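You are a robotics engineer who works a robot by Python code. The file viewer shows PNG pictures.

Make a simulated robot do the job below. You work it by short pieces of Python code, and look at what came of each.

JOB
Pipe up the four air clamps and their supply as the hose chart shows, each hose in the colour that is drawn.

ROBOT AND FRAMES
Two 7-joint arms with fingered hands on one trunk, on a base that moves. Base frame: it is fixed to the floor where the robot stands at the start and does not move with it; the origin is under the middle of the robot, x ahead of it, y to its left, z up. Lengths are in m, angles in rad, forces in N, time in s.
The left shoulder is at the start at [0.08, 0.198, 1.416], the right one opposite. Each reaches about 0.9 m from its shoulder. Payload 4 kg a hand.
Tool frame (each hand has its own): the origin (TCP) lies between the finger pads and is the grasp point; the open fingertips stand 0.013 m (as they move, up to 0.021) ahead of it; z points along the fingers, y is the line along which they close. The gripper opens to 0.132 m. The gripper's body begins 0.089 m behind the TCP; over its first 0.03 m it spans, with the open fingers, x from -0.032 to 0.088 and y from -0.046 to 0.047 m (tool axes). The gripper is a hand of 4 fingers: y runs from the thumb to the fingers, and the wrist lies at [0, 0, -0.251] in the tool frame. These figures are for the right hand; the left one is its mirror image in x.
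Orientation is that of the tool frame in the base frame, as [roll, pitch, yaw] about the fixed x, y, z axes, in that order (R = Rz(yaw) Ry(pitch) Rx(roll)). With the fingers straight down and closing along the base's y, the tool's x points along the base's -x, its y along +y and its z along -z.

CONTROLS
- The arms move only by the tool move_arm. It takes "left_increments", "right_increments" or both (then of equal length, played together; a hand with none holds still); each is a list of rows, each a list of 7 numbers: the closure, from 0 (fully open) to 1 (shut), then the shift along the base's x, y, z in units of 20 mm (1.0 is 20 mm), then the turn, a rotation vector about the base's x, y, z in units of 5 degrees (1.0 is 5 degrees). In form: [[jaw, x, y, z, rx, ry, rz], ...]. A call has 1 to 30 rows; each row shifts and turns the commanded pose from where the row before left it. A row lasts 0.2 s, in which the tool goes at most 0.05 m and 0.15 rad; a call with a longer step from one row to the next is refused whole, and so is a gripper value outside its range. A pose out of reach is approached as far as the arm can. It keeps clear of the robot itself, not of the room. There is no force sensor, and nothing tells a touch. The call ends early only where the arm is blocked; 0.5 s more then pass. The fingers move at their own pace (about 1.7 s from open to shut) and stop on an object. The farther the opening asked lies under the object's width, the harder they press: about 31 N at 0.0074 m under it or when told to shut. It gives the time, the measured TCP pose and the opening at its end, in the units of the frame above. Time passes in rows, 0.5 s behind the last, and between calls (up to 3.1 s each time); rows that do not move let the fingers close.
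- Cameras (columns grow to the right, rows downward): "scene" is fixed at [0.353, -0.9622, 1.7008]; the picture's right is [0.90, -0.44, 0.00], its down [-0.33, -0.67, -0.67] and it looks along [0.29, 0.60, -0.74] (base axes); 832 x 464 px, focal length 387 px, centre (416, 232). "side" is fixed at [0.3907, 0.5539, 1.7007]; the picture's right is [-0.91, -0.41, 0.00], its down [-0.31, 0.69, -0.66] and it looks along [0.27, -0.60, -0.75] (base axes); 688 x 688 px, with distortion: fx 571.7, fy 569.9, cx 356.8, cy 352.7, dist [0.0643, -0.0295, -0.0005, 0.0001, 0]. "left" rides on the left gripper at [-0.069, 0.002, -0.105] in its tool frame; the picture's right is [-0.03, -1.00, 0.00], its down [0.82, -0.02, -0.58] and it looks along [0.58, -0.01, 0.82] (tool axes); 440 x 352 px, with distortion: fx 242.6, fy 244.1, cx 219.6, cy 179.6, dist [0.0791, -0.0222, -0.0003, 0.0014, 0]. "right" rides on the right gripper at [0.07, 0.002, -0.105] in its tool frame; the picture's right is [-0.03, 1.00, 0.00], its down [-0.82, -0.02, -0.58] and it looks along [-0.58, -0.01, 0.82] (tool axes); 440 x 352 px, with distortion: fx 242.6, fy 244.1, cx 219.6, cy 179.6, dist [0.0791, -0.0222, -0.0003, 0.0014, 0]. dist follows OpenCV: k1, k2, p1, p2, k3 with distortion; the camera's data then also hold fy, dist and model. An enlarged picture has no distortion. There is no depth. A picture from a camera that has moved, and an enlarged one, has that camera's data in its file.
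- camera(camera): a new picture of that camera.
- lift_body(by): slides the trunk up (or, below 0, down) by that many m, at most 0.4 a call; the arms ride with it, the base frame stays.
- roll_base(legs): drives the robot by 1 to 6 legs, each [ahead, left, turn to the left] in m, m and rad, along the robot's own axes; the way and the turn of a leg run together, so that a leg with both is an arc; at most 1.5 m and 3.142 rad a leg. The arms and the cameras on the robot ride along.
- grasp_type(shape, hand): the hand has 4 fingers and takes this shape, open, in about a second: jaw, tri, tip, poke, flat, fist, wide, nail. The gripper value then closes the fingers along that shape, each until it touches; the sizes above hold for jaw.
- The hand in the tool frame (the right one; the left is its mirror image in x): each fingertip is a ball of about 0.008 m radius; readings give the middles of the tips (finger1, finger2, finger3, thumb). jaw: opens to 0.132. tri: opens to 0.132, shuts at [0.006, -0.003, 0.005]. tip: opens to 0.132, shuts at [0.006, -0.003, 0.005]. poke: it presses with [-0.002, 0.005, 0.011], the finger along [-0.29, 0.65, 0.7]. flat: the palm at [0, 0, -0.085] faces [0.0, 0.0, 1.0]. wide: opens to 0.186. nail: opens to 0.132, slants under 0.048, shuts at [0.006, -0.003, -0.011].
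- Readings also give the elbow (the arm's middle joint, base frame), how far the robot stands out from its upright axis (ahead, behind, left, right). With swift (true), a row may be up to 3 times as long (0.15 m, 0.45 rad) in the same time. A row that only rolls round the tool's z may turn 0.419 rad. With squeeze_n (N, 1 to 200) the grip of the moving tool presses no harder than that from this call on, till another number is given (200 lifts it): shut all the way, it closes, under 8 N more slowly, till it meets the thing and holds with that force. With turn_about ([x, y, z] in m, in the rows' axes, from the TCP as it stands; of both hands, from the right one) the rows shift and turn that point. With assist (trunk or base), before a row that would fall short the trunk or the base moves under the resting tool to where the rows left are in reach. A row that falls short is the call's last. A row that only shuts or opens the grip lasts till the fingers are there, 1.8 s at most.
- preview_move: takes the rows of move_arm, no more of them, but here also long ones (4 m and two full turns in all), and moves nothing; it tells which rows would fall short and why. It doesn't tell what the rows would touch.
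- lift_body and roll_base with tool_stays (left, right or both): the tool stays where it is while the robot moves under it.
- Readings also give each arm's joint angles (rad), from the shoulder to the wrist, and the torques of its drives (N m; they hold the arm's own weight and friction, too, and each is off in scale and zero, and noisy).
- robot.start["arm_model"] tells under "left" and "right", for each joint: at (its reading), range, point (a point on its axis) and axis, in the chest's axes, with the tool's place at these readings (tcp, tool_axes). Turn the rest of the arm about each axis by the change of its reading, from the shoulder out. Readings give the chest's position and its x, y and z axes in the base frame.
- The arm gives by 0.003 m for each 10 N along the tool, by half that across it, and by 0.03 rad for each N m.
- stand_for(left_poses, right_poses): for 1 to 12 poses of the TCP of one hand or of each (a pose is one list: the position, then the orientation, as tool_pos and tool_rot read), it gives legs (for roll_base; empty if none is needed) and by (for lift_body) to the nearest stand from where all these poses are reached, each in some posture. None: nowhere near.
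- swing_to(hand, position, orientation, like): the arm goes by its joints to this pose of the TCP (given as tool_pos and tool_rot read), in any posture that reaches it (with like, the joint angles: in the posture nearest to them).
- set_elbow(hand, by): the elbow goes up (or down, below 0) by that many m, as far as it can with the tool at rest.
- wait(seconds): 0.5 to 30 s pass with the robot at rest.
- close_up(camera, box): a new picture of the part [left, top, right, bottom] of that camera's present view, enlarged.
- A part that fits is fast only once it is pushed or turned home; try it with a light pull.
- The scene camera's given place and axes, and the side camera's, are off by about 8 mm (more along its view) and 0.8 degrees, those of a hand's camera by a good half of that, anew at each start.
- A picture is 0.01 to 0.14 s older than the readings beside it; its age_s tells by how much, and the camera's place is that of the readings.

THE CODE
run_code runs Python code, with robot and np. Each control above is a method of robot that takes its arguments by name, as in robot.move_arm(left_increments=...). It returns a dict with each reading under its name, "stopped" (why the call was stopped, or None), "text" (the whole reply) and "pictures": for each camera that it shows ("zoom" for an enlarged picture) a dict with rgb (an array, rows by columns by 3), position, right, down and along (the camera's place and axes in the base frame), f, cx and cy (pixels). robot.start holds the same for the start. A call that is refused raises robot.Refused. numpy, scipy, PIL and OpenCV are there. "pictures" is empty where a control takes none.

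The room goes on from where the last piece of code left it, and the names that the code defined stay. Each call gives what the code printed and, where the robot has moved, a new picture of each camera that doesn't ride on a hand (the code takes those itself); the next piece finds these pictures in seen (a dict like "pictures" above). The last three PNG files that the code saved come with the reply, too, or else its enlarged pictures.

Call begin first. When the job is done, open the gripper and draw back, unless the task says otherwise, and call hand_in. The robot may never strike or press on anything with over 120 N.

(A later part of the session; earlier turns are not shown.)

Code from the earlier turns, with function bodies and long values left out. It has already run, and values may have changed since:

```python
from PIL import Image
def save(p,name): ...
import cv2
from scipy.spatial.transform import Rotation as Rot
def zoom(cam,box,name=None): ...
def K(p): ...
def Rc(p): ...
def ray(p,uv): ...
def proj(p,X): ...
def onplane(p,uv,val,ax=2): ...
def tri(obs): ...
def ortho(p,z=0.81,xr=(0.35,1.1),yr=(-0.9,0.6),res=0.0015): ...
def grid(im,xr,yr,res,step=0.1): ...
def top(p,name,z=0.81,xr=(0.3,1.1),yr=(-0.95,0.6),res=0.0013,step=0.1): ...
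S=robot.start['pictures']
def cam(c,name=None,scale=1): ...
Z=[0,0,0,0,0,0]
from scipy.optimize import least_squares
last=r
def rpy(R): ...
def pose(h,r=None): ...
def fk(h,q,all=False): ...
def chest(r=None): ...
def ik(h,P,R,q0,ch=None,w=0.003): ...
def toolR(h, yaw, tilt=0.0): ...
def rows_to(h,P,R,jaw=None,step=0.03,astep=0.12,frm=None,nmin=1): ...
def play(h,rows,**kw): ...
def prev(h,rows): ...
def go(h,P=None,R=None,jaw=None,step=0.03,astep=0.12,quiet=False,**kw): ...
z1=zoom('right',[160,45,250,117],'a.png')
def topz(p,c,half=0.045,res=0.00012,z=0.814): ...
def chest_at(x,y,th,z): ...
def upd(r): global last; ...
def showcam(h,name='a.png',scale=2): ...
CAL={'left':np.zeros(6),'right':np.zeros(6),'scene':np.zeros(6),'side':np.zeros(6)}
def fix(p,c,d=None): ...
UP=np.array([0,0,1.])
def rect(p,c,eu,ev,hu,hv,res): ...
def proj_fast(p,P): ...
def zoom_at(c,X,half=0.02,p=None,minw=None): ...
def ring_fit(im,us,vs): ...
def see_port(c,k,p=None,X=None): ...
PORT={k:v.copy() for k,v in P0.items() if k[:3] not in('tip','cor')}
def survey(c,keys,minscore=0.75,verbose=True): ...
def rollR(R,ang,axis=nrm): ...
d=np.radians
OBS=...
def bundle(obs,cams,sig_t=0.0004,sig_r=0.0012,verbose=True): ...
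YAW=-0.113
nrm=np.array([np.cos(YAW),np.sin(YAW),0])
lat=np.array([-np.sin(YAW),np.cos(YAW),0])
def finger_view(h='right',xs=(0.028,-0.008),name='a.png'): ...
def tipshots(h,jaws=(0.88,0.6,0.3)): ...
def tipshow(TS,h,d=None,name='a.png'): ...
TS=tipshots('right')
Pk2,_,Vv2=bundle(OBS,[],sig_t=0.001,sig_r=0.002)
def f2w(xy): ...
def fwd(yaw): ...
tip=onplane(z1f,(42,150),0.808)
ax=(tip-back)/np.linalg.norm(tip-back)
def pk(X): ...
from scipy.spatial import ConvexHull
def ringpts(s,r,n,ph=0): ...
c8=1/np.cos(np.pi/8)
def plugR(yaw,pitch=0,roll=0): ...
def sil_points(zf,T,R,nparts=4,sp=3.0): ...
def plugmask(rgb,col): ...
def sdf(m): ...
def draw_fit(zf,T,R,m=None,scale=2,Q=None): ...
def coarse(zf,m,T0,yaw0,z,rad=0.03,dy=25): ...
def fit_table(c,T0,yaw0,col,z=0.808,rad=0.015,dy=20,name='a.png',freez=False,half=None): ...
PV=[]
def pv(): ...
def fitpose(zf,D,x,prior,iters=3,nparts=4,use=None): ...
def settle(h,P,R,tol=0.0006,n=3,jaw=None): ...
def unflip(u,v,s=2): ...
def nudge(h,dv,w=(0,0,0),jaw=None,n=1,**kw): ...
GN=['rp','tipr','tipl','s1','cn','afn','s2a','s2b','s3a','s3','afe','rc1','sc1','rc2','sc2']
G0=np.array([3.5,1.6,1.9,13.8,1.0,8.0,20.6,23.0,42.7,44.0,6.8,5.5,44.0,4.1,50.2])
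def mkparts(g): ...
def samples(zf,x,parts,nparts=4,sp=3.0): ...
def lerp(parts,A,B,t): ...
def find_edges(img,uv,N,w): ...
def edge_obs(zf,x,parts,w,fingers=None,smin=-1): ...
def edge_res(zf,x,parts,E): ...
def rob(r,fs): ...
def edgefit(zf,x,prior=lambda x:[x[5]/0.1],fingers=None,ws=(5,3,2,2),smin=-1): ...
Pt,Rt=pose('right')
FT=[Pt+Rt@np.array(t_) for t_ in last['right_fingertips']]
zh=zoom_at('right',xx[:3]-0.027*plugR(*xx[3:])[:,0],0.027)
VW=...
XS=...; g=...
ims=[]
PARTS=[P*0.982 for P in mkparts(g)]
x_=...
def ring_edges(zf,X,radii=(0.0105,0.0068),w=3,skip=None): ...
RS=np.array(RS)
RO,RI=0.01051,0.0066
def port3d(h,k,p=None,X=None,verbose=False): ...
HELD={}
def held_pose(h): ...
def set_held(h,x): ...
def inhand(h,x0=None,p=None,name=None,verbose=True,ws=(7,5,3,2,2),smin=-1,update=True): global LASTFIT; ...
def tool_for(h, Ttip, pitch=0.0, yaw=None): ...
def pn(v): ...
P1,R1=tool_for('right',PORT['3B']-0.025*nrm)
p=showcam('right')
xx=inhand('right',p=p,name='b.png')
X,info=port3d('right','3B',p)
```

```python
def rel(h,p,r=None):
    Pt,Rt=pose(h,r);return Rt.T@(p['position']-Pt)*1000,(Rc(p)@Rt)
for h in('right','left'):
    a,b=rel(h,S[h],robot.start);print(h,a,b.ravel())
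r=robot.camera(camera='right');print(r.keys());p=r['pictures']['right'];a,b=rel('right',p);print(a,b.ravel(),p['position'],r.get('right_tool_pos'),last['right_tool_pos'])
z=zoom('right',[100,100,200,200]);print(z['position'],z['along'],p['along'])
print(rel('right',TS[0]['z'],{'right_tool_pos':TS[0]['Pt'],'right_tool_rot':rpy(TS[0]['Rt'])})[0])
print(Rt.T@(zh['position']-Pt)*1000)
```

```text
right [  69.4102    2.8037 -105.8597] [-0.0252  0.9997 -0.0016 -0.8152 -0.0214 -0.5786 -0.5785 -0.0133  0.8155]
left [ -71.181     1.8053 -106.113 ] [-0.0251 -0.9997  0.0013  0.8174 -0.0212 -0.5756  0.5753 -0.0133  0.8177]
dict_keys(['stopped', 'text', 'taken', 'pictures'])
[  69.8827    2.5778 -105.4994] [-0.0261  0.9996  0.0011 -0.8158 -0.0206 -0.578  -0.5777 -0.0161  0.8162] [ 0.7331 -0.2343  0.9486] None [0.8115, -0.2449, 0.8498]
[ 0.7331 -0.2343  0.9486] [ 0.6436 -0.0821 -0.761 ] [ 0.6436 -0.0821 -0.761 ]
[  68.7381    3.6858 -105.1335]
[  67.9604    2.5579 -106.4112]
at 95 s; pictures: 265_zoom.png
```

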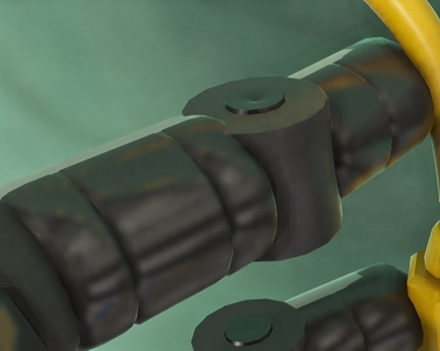

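```python
MOUNT={}
o=TS[0];zf=fix(o['z'],'right');MOUNT['right']=(o['Rt'].T@(zf['position']-o['Pt']),Rc(zf)@o['Rt']);print(MOUNT)
print([np.round(o['Rt'].T@(fix(o['z'],'right')['position']-o['Pt'])*1000,1) for o in TS[::4]])
fix0=fix
def fix(p,c,d=None):
    if c in MOUNT and d is None:
        Pt,Rt=pose(c);q=dict(p);q['position']=Pt+Rt@MOUNT[c][0];q['right'],q['down'],q['along']=MOUNT[c][1]@Rt.T
        return q
    return fix0(p,c,d)
# held pose carried over through the camera frame
zf=VW[-1][0];xo=x_
tc=Rc(zf)@(xo[:3]-zf['position']);Rcam=Rc(zf)@plugR(*xo[3:])
HELD['right']=(MOUNT['right'][0]+MOUNT['right'][1].T@tc,MOUNT['right'][1].T@Rcam);print(HELD['right'][0])
p=cam('right')
xx=inhand('right',p=p,name='b.png')
X,info=port3d('right','3B',p);print(pn(X-PORT['3B']),info['n'],info['sd']*1000,'tip-port',pn(xx[:3]-X))
```

```text
{'right': (array([ 0.0641,  0.0028, -0.1053]), array([[-0.0267,  0.9996,  0.0025],
       [-0.8211, -0.0205, -0.5704],
       [-0.5702, -0.0173,  0.8213]]))}
[array([  64.1,    2.8, -105.3]), array([  64.1,    2.8, -105.3]), array([  64.1,    2.9, -105.2])]
[-0.0527 -0.0003  0.0084]
plug ypr [-6.4  0.   2.3] in tool tip [-52.5  -0.4   8.1] pinch s 34.6 y -0.2 z 5.0 relpitch -5.1 med 0.23 n 119
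[ 0.24  0.39 -0.71] [96, 96] [0.0705 0.0103 0.0475] tip-port [-26.93   0.37  -2.77]
at 95 s; pictures: b.png
```

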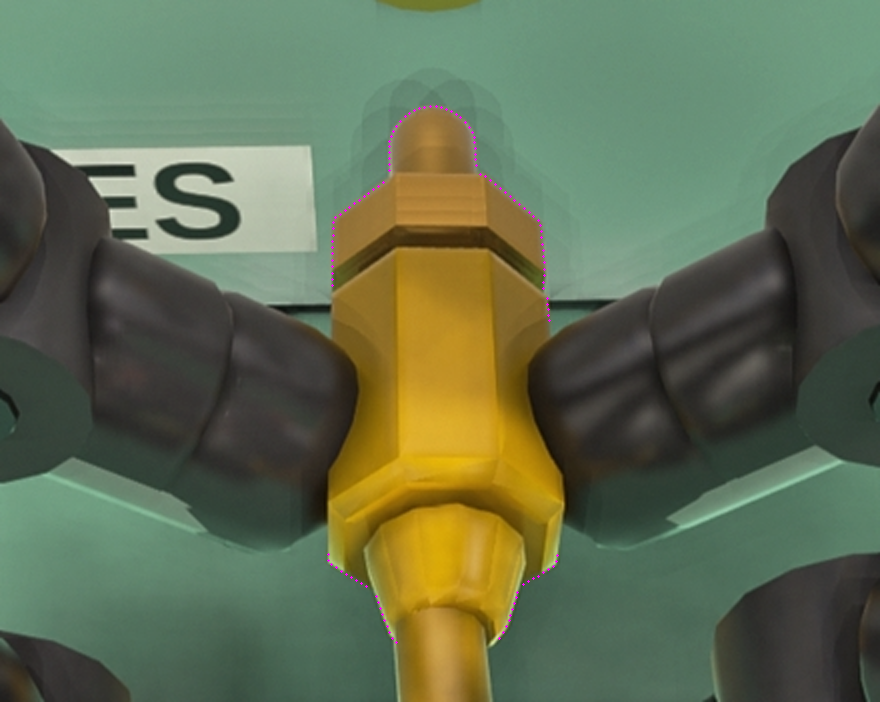

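```python
def measure(h,k,name=None,verbose=False,smin=-1,ws=(5,3,2,2)):
    p=cam(h)
    x=inhand(h,p=p,name=name,verbose=verbose,smin=smin,ws=ws)
    X,info=port3d(h,k,p)
    e=x[:3]-X
    print(k,'tip-port',pn(e),'yaw %.1f pitch %.1f'%(np.degrees(x[3]-YAW),np.degrees(x[4])),'| pinch s %.1f y %.1f z %.1f'%(LASTFIT['s']*1000,LASTFIT['pin'][1]*1000,LASTFIT['pin'][2]*1000),'med %.2f n %d'%(LASTFIT['med'],LASTFIT['n']),'| port',pn(X-PORT[k]),info['n'])
    return x,X,e
e=xx[:3]-X
for gap in (0.012,0.012,0.004):
    nudge('right',-gap*nrm-e,n=3);upd(robot.wait(seconds=0.5))
    xx,X,e=measure('right','3B',name='b.png')
showcam('right');print(last['right_joint torques'])
```

```text
3B tip-port [-12.96  -1.06   0.62] yaw 0.0 pitch 0.0 | pinch s 34.5 y -0.2 z 4.8 med 0.14 n 120 | port [ 0.14  0.98 -1.02] [86, 96]
3B tip-port [-11.74  -0.03  -0.06] yaw 0.0 pitch -0.1 | pinch s 34.5 y -0.2 z 4.8 med 0.16 n 120 | port [ 0.08  1.71 -0.2 ] [85, 96]
3B tip-port [-4.15  0.11 -0.25] yaw 0.0 pitch 0.0 | pinch s 34.5 y -0.2 z 4.8 med 0.16 n 119 | port [ 0.41  0.45 -0.65] [81, 77]
[0.06, 14.03, 12.32, 7.13, 0.22, 0.23, 0.18]
at 100 s; pictures: scene, side, b.png, a.png
```

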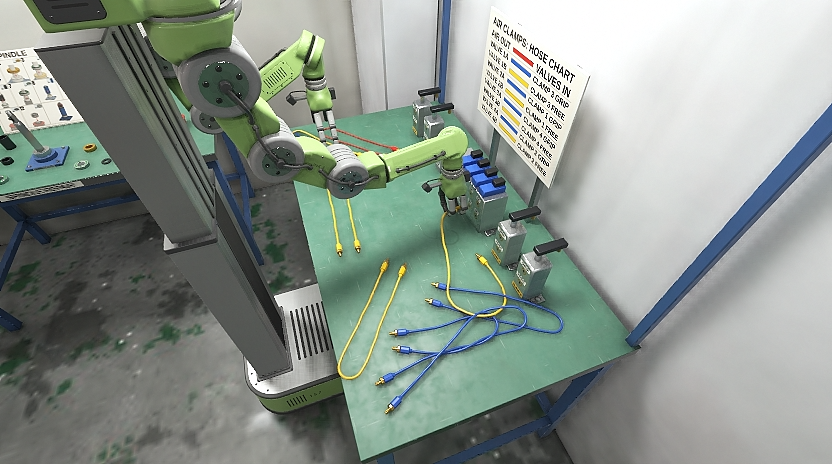

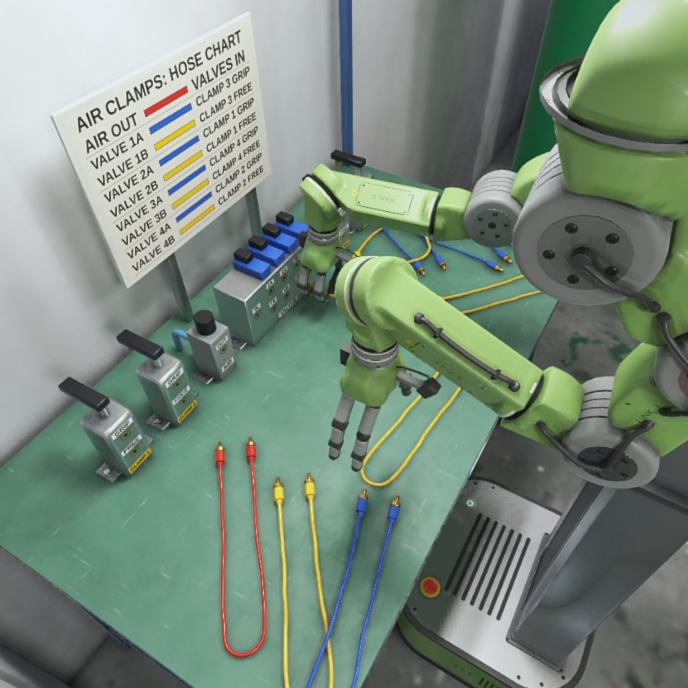

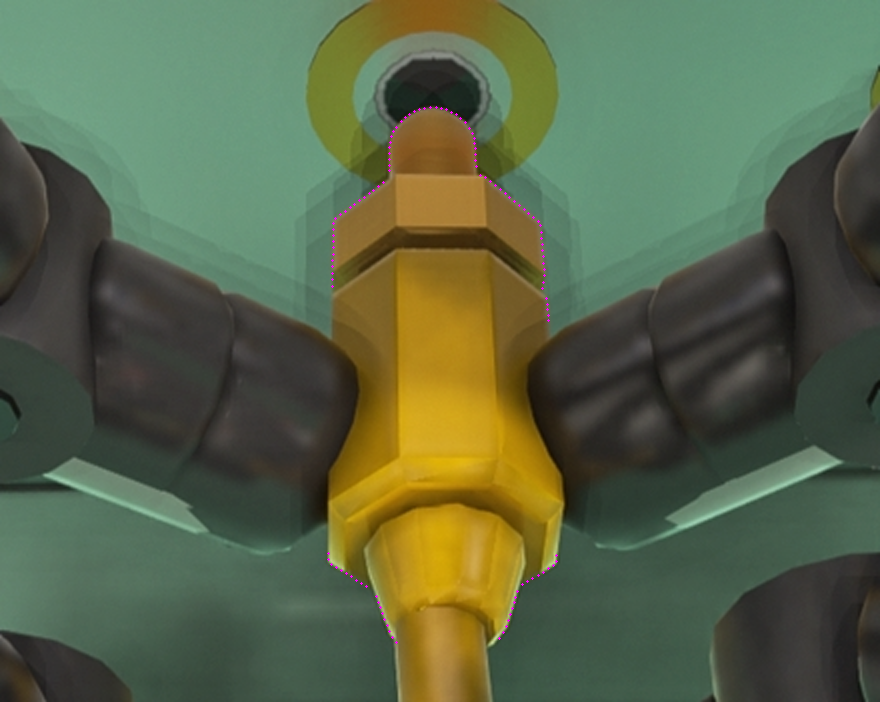

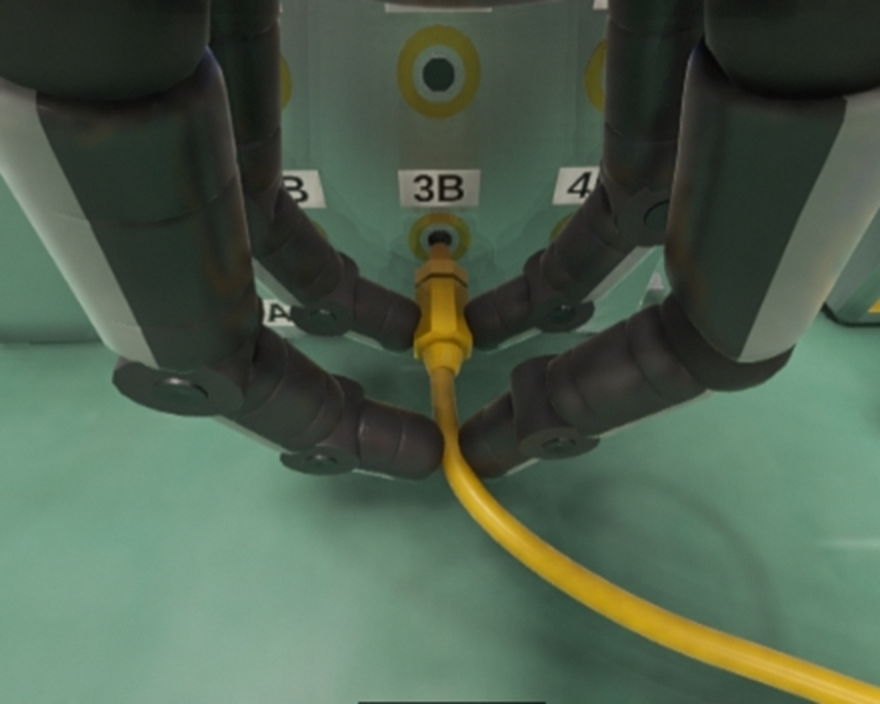

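```python
def jac(h,q):
    p0,R0=fk(h,q);J=np.zeros((6,7))
    for i in range(7):
        q2=np.array(q,float);q2[i]+=1e-5;p1,R1=fk(h,q2);J[:3,i]=(p1-p0)/1e-5;J[3:,i]=Rot.from_matrix(R1@R0.T).as_rotvec()/1e-5
    cR=chest()[1];J[:3]=cR@J[:3];J[3:]=cR@J[3:];return J
def force(h,tau0):
    J=jac(h,last[h+'_joint angles']);dt=np.array(last[h+'_joint torques'])-tau0
    w=np.array([1/0.2,1/0.4,1/0.3,1/0.2,1/0.06,1/0.06,1/0.05])
    return np.linalg.lstsq(J[:3].T*w[:,None],dt*w,rcond=None)[0]
def measure2(h,k,ref,off,name=None,smin=13,ws=(5,3,2,2)):
    p=cam(h)
    x=inhand(h,p=p,name=name,verbose=False,smin=smin,ws=ws)
    X,info=port3d(h,ref,p);X=X+off
    e=x[:3]-X
    print(k,'tip-port',pn(e),'yaw %.1f pitch %.1f'%(np.degrees(x[3]-YAW),np.degrees(x[4])),'| pinch s %.1f y %.1f z %.1f'%(LASTFIT['s']*1000,LASTFIT['pin'][1]*1000,LASTFIT['pin'][2]*1000),'med %.2f n %d'%(LASTFIT['med'],LASTFIT['n']),'| ref',pn(X-PORT[k]),info['n'])
    return x,X,e
tau0=np.array(last['right_joint torques'])
XA,_=port3d('right','3A');off=X-XA;print(pn(off))
ims=[]
for adv in (0.007,0.005,0.004):
    nudge('right',adv*nrm+(0.0002*UP if adv==0.007 else 0),n=4);upd(robot.wait(seconds=0.5))
    xx,X,e=measure2('right','3B','3A',off);ims.append(LASTFIT['im'][:400,200:680]);print('  F',pn(force('right',tau0))/1000,last['right_fingertips'])
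    if abs(e@lat)>0.002 or abs(e[2])>0.002: break
Image.fromarray(np.hstack(ims)).save('b.png')
```

```text
[ -0.31   0.04 -50.08]
3B tip-port [ 2.64 -0.    0.06] yaw -0.1 pitch 0.1 | pinch s 34.5 y -0.2 z 4.9 med 0.14 n 89 | ref [0.91 0.74 0.25] [96, 96]
  F [ 1.1333 -0.2614  0.4724] [[0.0184, 0.0081, 0.0022], [-0.0185, 0.0116, 0.0041], [-0.0179, -0.012, 0.0039], [0.0178, -0.0103, 0.0029]]
3B tip-port [ 6.39 -0.08  0.13] yaw -0.1 pitch 0.0 | pinch s 34.3 y -0.1 z 4.8 med 0.14 n 89 | ref [ 0.58  1.79 -0.31] [96, 96]
  F [4.9217 0.3479 0.4272] [[0.0184, 0.0081, 0.0022], [-0.0185, 0.0116, 0.0041], [-0.0179, -0.012, 0.0039], [0.0178, -0.0103, 0.0029]]
3B tip-port [7.76 0.01 0.08] yaw -0.5 pitch 1.5 | pinch s 34.2 y -0.2 z 4.8 med 0.11 n 91 | ref [ 0.55  1.05 -0.61] [96, 96]
  F [ 8.044  -0.0705 -0.0083] [[0.0184, 0.0081, 0.0022], [-0.0185, 0.0116, 0.0041], [-0.0179, -0.012, 0.0039], [0.0178, -0.0103, 0.0029]]
at 105 s; pictures: scene, side, b.png
```

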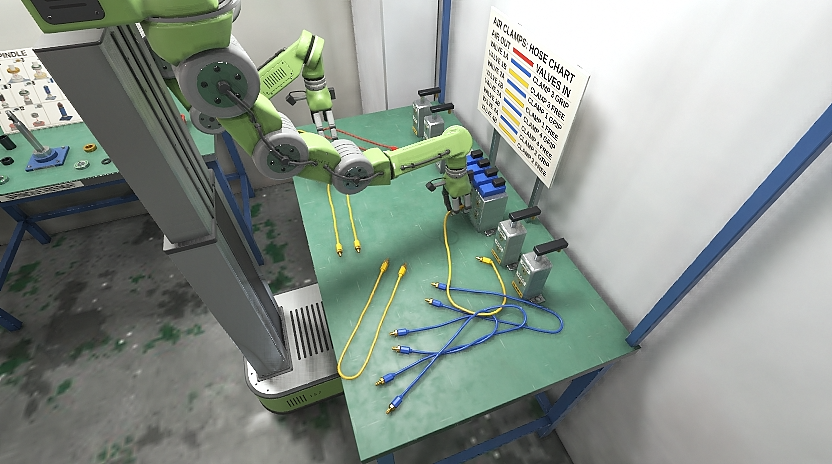

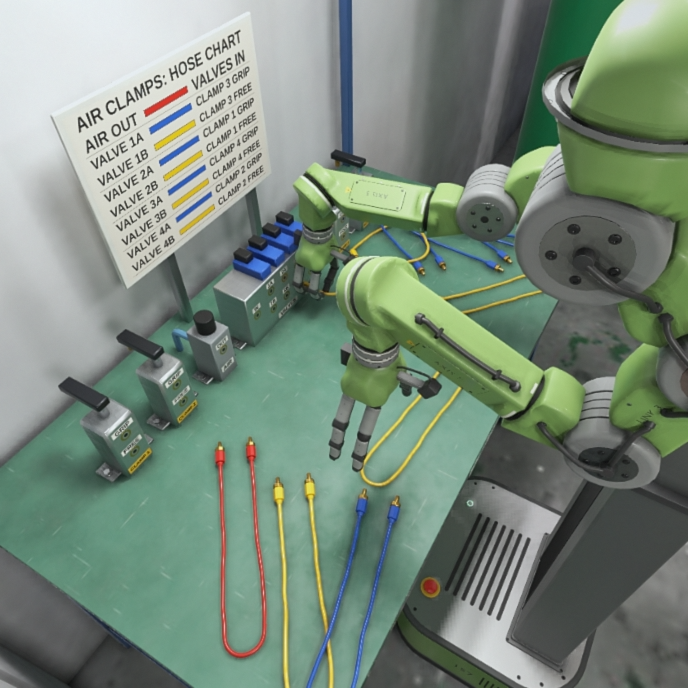

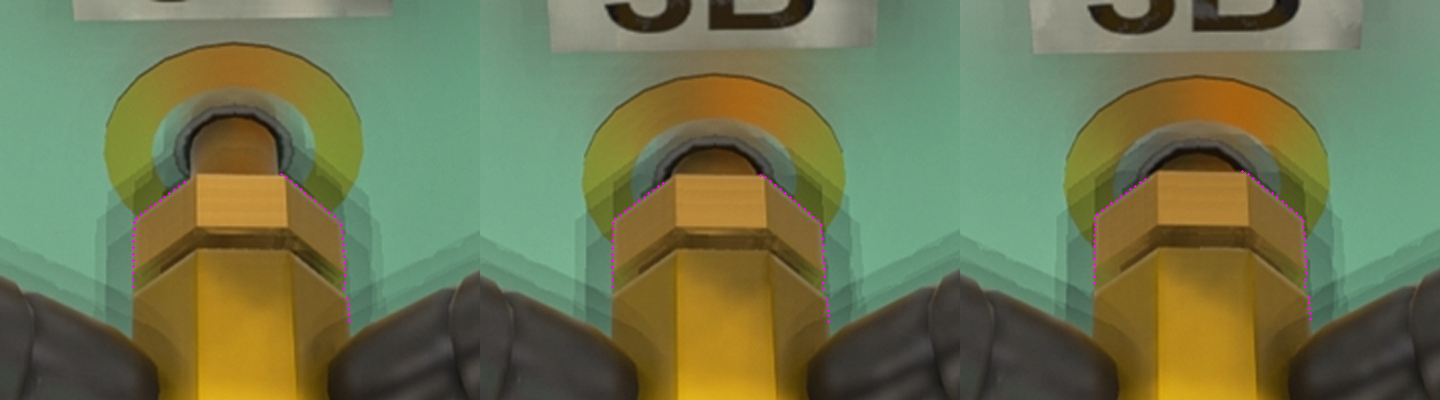

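```python
def tilt(h):
    Pt,Rt=pose(h);return np.degrees(np.arcsin(Rt[:,2]@nrm)),np.degrees(np.arcsin(Rt[:,2]@lat))
print(tilt('right'))
ims=[]
for adv in (0.003,0.003,0.003):
    nudge('right',adv*nrm,n=3);upd(robot.wait(seconds=0.5))
    xx,X,e=measure2('right','3B','3A',off);ims.append(LASTFIT['im'][:400,200:680]);F=force('right',tau0);print('  F',pn(F)/1000,tilt('right'),last['right_fingertips'])
    if abs(e@lat)>0.002 or abs(e[2])>0.002 or e@nrm>0.0125 or F@nrm>25: break
Image.fromarray(np.hstack(ims)).save('b.png')
```

```text
(np.float64(5.156228736582629), np.float64(0.1609446888085446))
3B tip-port [8.71 0.01 0.08] yaw -0.8 pitch 1.7 | pinch s 34.0 y -0.2 z 4.7 med 0.10 n 92 | ref [-0.38  1.29  0.41] [96, 96]
  F [11.8978  0.5535 -0.1941] (np.float64(5.041637964520071), np.float64(0.16066991921155743)) [[0.0184, 0.0081, 0.0022], [-0.0185, 0.0116, 0.0041], [-0.0179, -0.012, 0.0039], [0.0178, -0.0103, 0.0029]]
3B tip-port [ 9.46 -0.02  0.1 ] yaw -0.6 pitch 2.1 | pinch s 33.8 y -0.2 z 4.7 med 0.11 n 92 | ref [-0.61  1.6  -0.72] [96, 96]
  F [15.8059  0.2163 -0.7708] (np.float64(4.984178937749278), np.float64(0.16551051341041584)) [[0.0184, 0.0081, 0.0022], [-0.0185, 0.0116, 0.0041], [-0.0179, -0.012, 0.0039], [0.0178, -0.0103, 0.0029]]
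3B tip-port [13.45 -0.05  0.03] yaw -0.7 pitch 0.6 | pinch s 33.8 y -0.2 z 4.5 med 0.18 n 89 | ref [ 0.02  1.08 -0.2 ] [96, 96]
  F [14.1367  0.8333 -0.2284] (np.float64(4.869751803215876), np.float64(0.16025767424971468)) [[0.018, 0.0072, 0.0026], [-0.0185, 0.0116, 0.0041], [-0.0179, -0.012, 0.0039], [0.0178, -0.0103, 0.0029]]
at 109 s; pictures: scene, side, b.png
```

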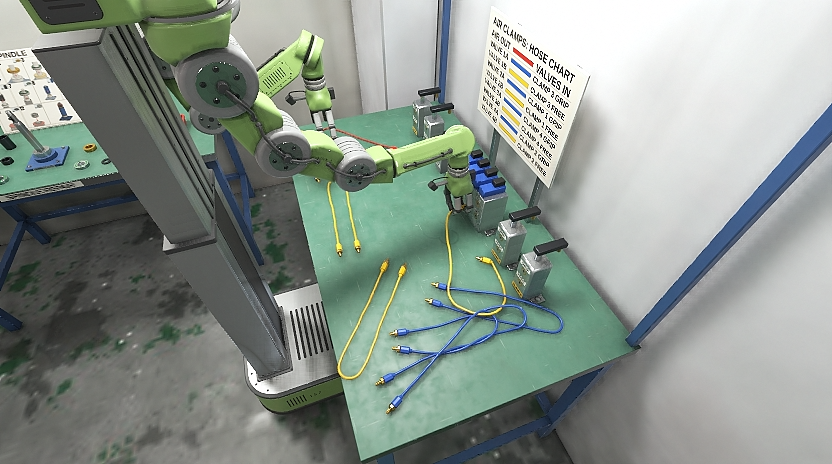

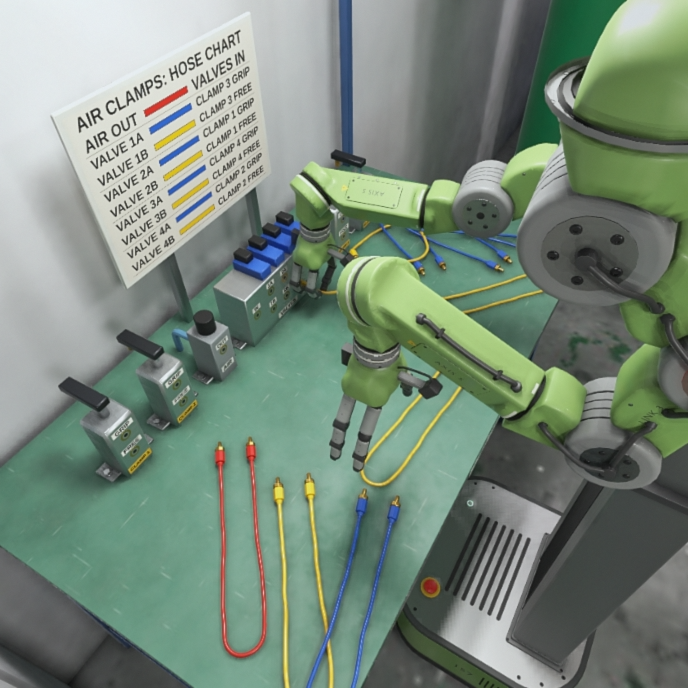

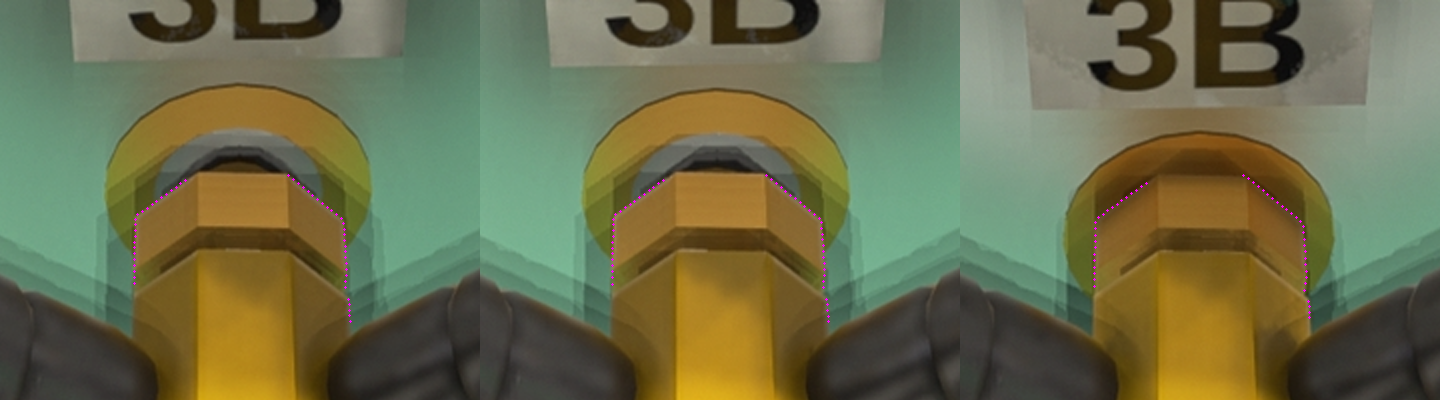

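```python
nudge('right',-0.0074*nrm,n=3);upd(robot.wait(seconds=0.5))
xx,X,e=measure2('right','3B','3A',off);print('  F',pn(force('right',tau0))/1000)
nudge('right',-0.0025*nrm,n=2);upd(robot.wait(seconds=0.5))
xx,X,e=measure2('right','3B','3A',off);print('  F',pn(force('right',tau0))/1000)
if e@nrm>0.0125:
    nudge('right',0.0025*nrm,n=2)
    play('right',[[0.9]+Z]*2+[[0.84]+Z]*2+[[0.79]+Z]*2)
    print(last['right_fingertips'])
    nudge('right',0.03*UP-0.006*nrm,n=4)
    nudge('right',0.02*UP-0.04*nrm,n=3)
    upd(robot.wait(seconds=0.5))
    p=showcam('right')
    z=zoom_at('right',PORT['3B']-0.015*nrm,0.03,p);zf=fix(z,'right')
    x_,r,Q,sd=edgefit(zf,np.r_[PORT['3B']+0.0135*nrm+0.001*lat,YAW,0,0.04],smin=15,ws=(12,7,4,2,2))
    Image.fromarray(draw_fit(zf,x_[:3],plugR(*x_[3:]),Q=Q)).save('b.png');print(pn(x_[:3]-PORT['3B']),np.degrees(x_[3:]))
```

```text
3B tip-port [13.55 -0.04  0.12] yaw -0.5 pitch 0.3 | pinch s 34.3 y -0.2 z 4.8 med 0.17 n 88 | ref [-1.71  0.4  -0.47] [96, 96]
  F [1.4125 0.5049 1.5499]
3B tip-port [13.58 -0.08  0.09] yaw -0.3 pitch -0.2 | pinch s 34.6 y -0.1 z 4.9 med 0.13 n 87 | ref [-1.7   0.42 -0.44] [96, 96]
  F [-5.0101 -0.3675  2.1437]
[[0.0179, 0.0216, 0.0062], [-0.018, 0.022, 0.005], [-0.0176, -0.0223, 0.0051], [0.019, -0.0215, 0.0062]]
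[11.93  1.03  2.08] [-6.0362  1.7611  1.6624]
at 116 s; pictures: scene, side, a.png, b.png
```

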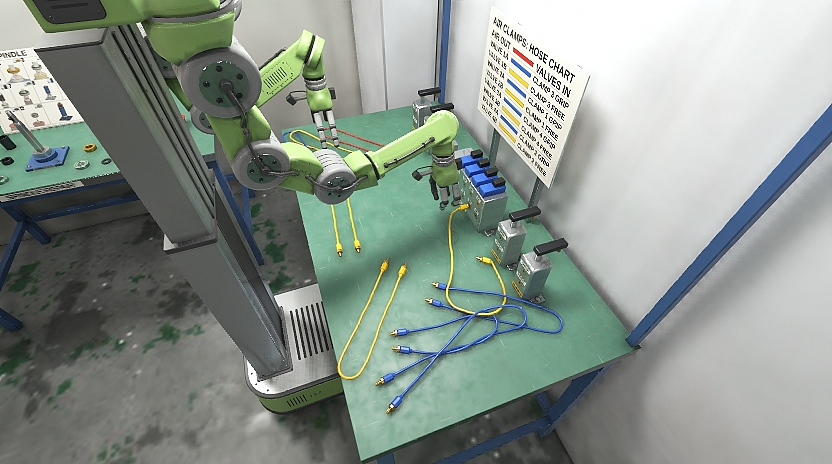

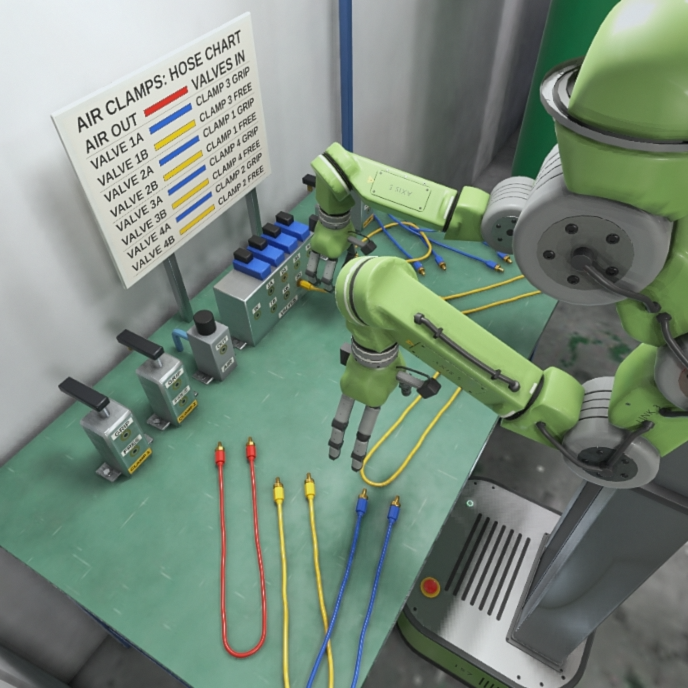

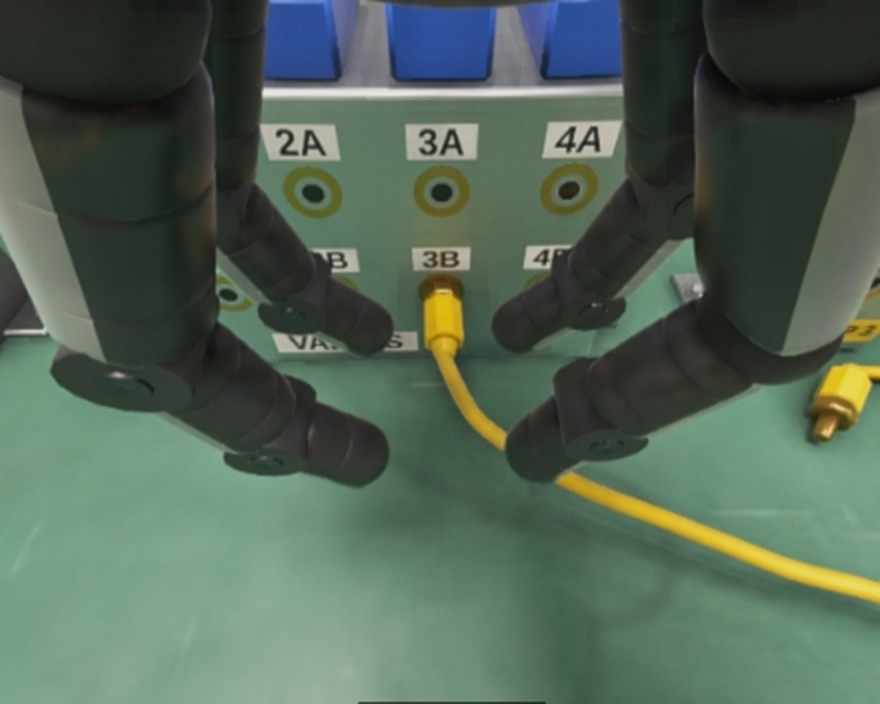

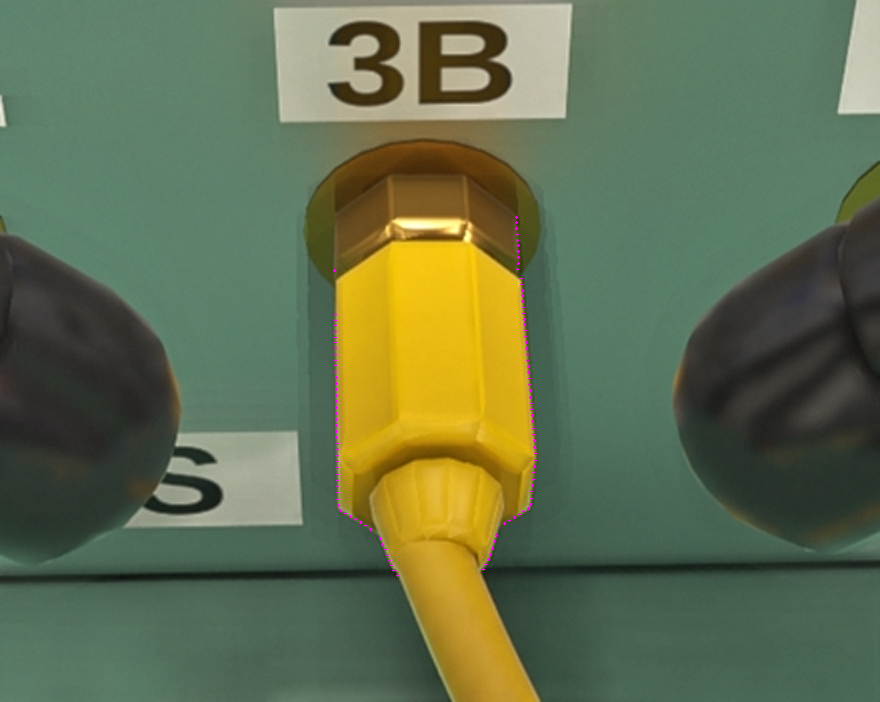

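```python
go('right',np.array([0.74,-0.30,0.93]),toolR('right',YAW),jaw=0.3)
go('right',np.array([0.76,-0.45,0.92]),toolR('right',YAW))
upd(robot.wait(seconds=0.5))
p=showcam('right')
top(fix(p,'right'),'b.png',z=0.806,xr=(0.62,0.92),yr=(-0.65,-0.28),res=0.0004,step=0.02)
print(seen.keys())
```

```text
right at [ 0.7403 -0.3016  0.9294] err [ 0.3 -1.6 -0.6] rot err [ 0.3754 -0.0423  0.0806] q [-0.063, -0.15, 0.787, 1.203, 2.286, 2.328, 0.778]
right at [ 0.7599 -0.4506  0.9192] err [-0.1 -0.6 -0.8] rot err [ 0.0128  0.4023 -0.3776] q [0.262, 0.065, 0.689, 1.012, 2.354, 2.213, 0.538]
dict_keys(['scene', 'side'])
at 119 s; pictures: scene, side, a.png, b.png
```

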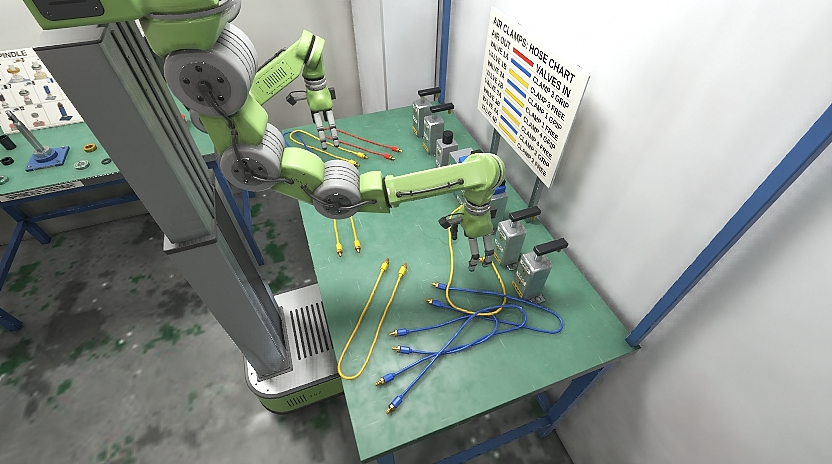

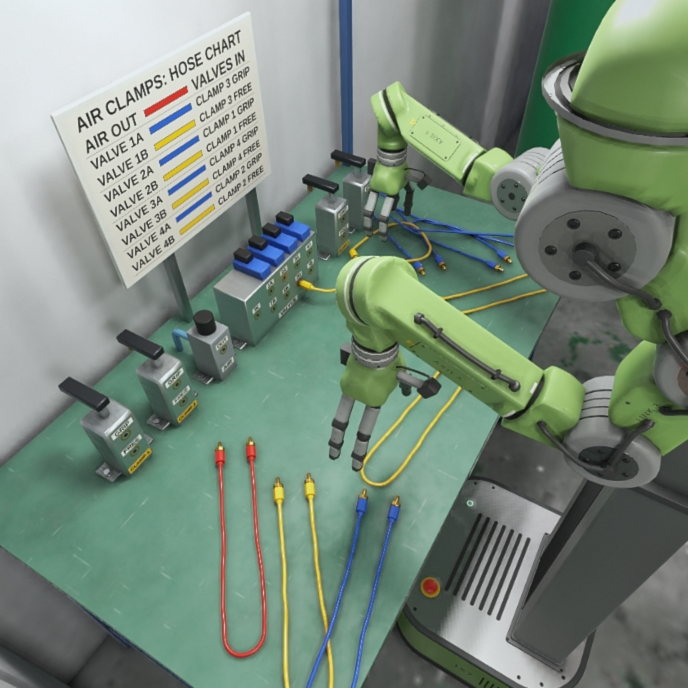

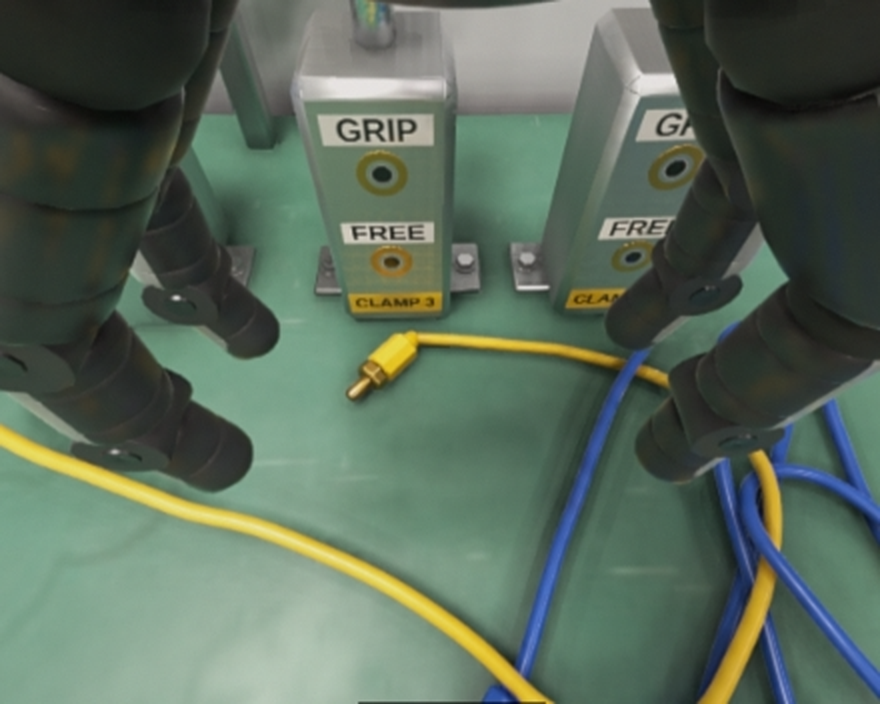

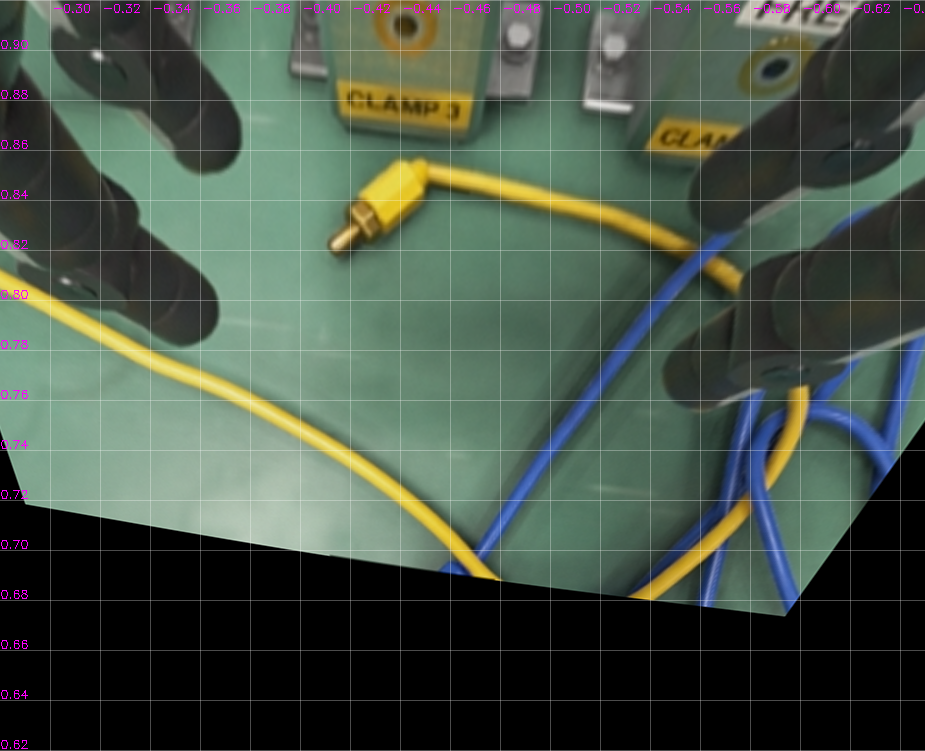

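```python
for k in ['C3G','C3F','C4G','C4F']:
    X,info=port3d('right',k,p);print(k,pn(X-PORT[k]),info['n'],info['sd']*1000)
    if min(info['n'])>60: PORT[k]=X
def find_plug(h,T0,yaw0,col,p=None,rad=0.015,dy=20,name=None,z=0.808,verbose=True):
    zz=zoom_at(h,np.r_[T0[:2],z]-0.025*fwd(yaw0),0.027+rad*0.7,p);zf=fix(zz,h);m=plugmask(zf['rgb'],col)
    T,yw=coarse(zf,m,T0,yaw0,z,rad,dy)
    x,r,Q=fitpose(zf,sdf(m),np.r_[T,yw,0,0],lambda x:np.r_[(x[2]-0.03*np.sin(x[4])-z)/0.0004,x[4]/0.02,x[5]/0.03],iters=2)
    zz=zoom_at(h,x[:3]-0.025*plugR(*x[3:])[:,0],0.028,p);zf=fix(zz,h)
    Pt,Rt=pose(h);FT=[Pt+Rt@np.array(t_) for t_ in last[h+'_fingertips']]
    x,r,Q,sd=edgefit(zf,x,prior=lambda x:[x[5]/0.1,(x[2]-z)/0.004,x[4]/0.1],fingers=FT,ws=(5,3,2,2))
    if verbose: print('plug tip',x[:3],'ypr',np.round(np.degrees(x[3:]),1),'med %.2f n %d'%(np.median(abs(r)),len(r)))
    global LASTFIT;LASTFIT=dict(im=draw_fit(zf,x[:3],plugR(*x[3:]),Q=Q),med=np.median(abs(r)),n=len(r))
    if name: Image.fromarray(LASTFIT['im']).save(name)
    return x
x=find_plug('right',np.array([0.82,-0.413]),d(135),'yellow',p,name='b.png')
pinpt=x[:3]-0.006*plugR(*x[3:])[:,0]
hy=d(-35);R=toolR('right',hy);G=pinpt-0.018*fwd(hy);G[2]=0.85
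play('right',[[0.84]+Z]*2)
go('right',G-0.01*nrm,R,step=0.015)
G[2]=0.826
go('right',G,R,step=0.008);upd(robot.wait(seconds=0.5))
p=showcam('right')
x=find_plug('right',x[:2],x[3],'yellow',p,name='b.png',rad=0.005)
```

```text
C3G [ 0.32  1.14 -1.51] [96, 96] [0.0826 0.0055 0.0608]
C3F [ 0.65  1.84 -2.1 ] [93, 96] [0.1172 0.0071 0.1213]
C4G [ 0.59  1.03 -1.75] [82, 96] [0.0872 0.0664 0.0694]
C4F [ 0.25  1.7  -1.7 ] [80, 96] [0.1188 0.0903 0.1326]
plug tip [ 0.8192 -0.4122  0.8079] ypr [132.2   2.   -1.5] med 0.16 n 207
right at [ 0.799  -0.4049  0.8503] err [0.4134 0.2779 0.3   ] rot err [-0.0749  0.0522  0.2448] q [0.147, 0.271, 0.375, 0.92, 2.529, 1.902, 1.314]
right at [ 0.8085 -0.4065  0.8257] err [-0.0229 -0.1945 -0.3   ] rot err [ 0.0279 -0.0194  0.3594] q [0.145, 0.365, 0.278, 0.827, 2.594, 1.768, 1.379]
plug tip [ 0.8197 -0.4115  0.8091] ypr [131.5   1.4  -0.1] med 0.09 n 198
at 125 s; pictures: scene, side, a.png, b.png
```

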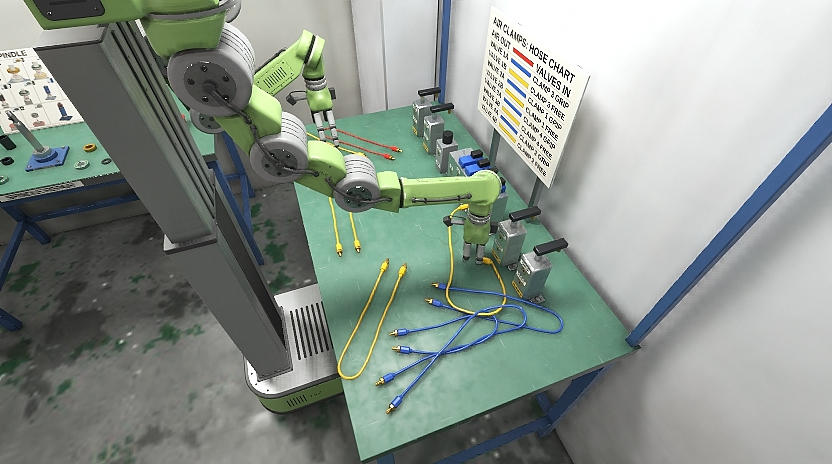

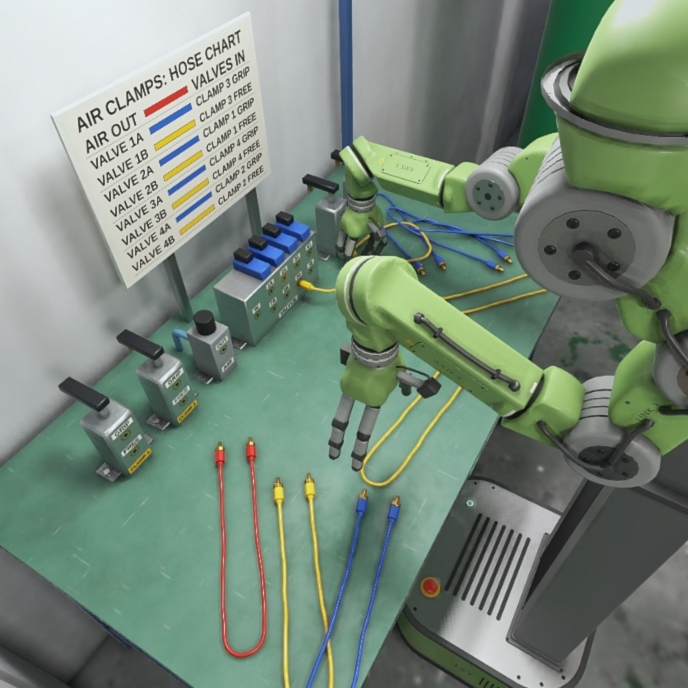

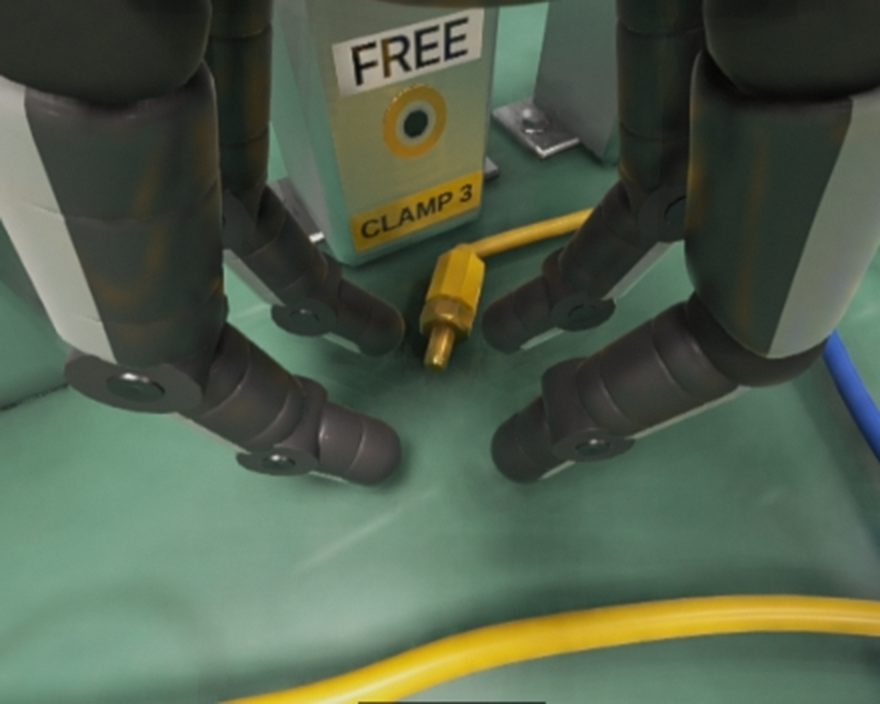

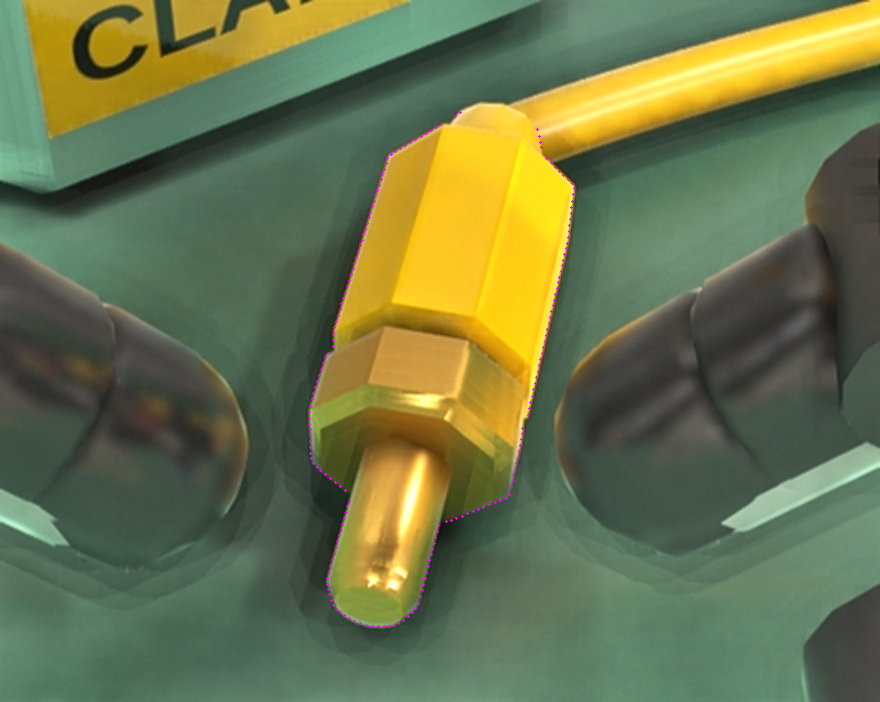

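```python
pinpt=x[:3]-0.0055*plugR(*x[3:])[:,0]
G=pinpt-0.018*fwd(hy);G[2]=pinpt[2]+0.0058
nudge('right',G-pose('right')[0],n=3)
play('right',[[0.9]+Z]*2+[[1.0]+Z]*4,squeeze_n=12)
print(last['right_fingertips'])
nudge('right',0.002*UP)
hy2=d(-55);G2=np.array([0.787,-0.392,0])-0.018*fwd(hy2);G2[2]=G[2]+0.002
go('right',G2,toolR('right',hy2),step=0.006)
upd(robot.wait(seconds=0.5))
p=showcam('right')
```

```text
[[0.0187, 0.0052, 0.0048], [-0.0181, 0.0042, 0.0047], [-0.0176, -0.0125, 0.005], [0.0184, -0.0051, 0.0052]]
right at [ 0.7768 -0.3782  0.8174] err [ 0.1244 -0.9447  0.6554] rot err [-0.1606 -0.0701 -0.4963] q [0.099, 0.208, 0.316, 0.99, 2.564, 1.827, 1.759]
at 131 s; pictures: scene, side, a.png
```

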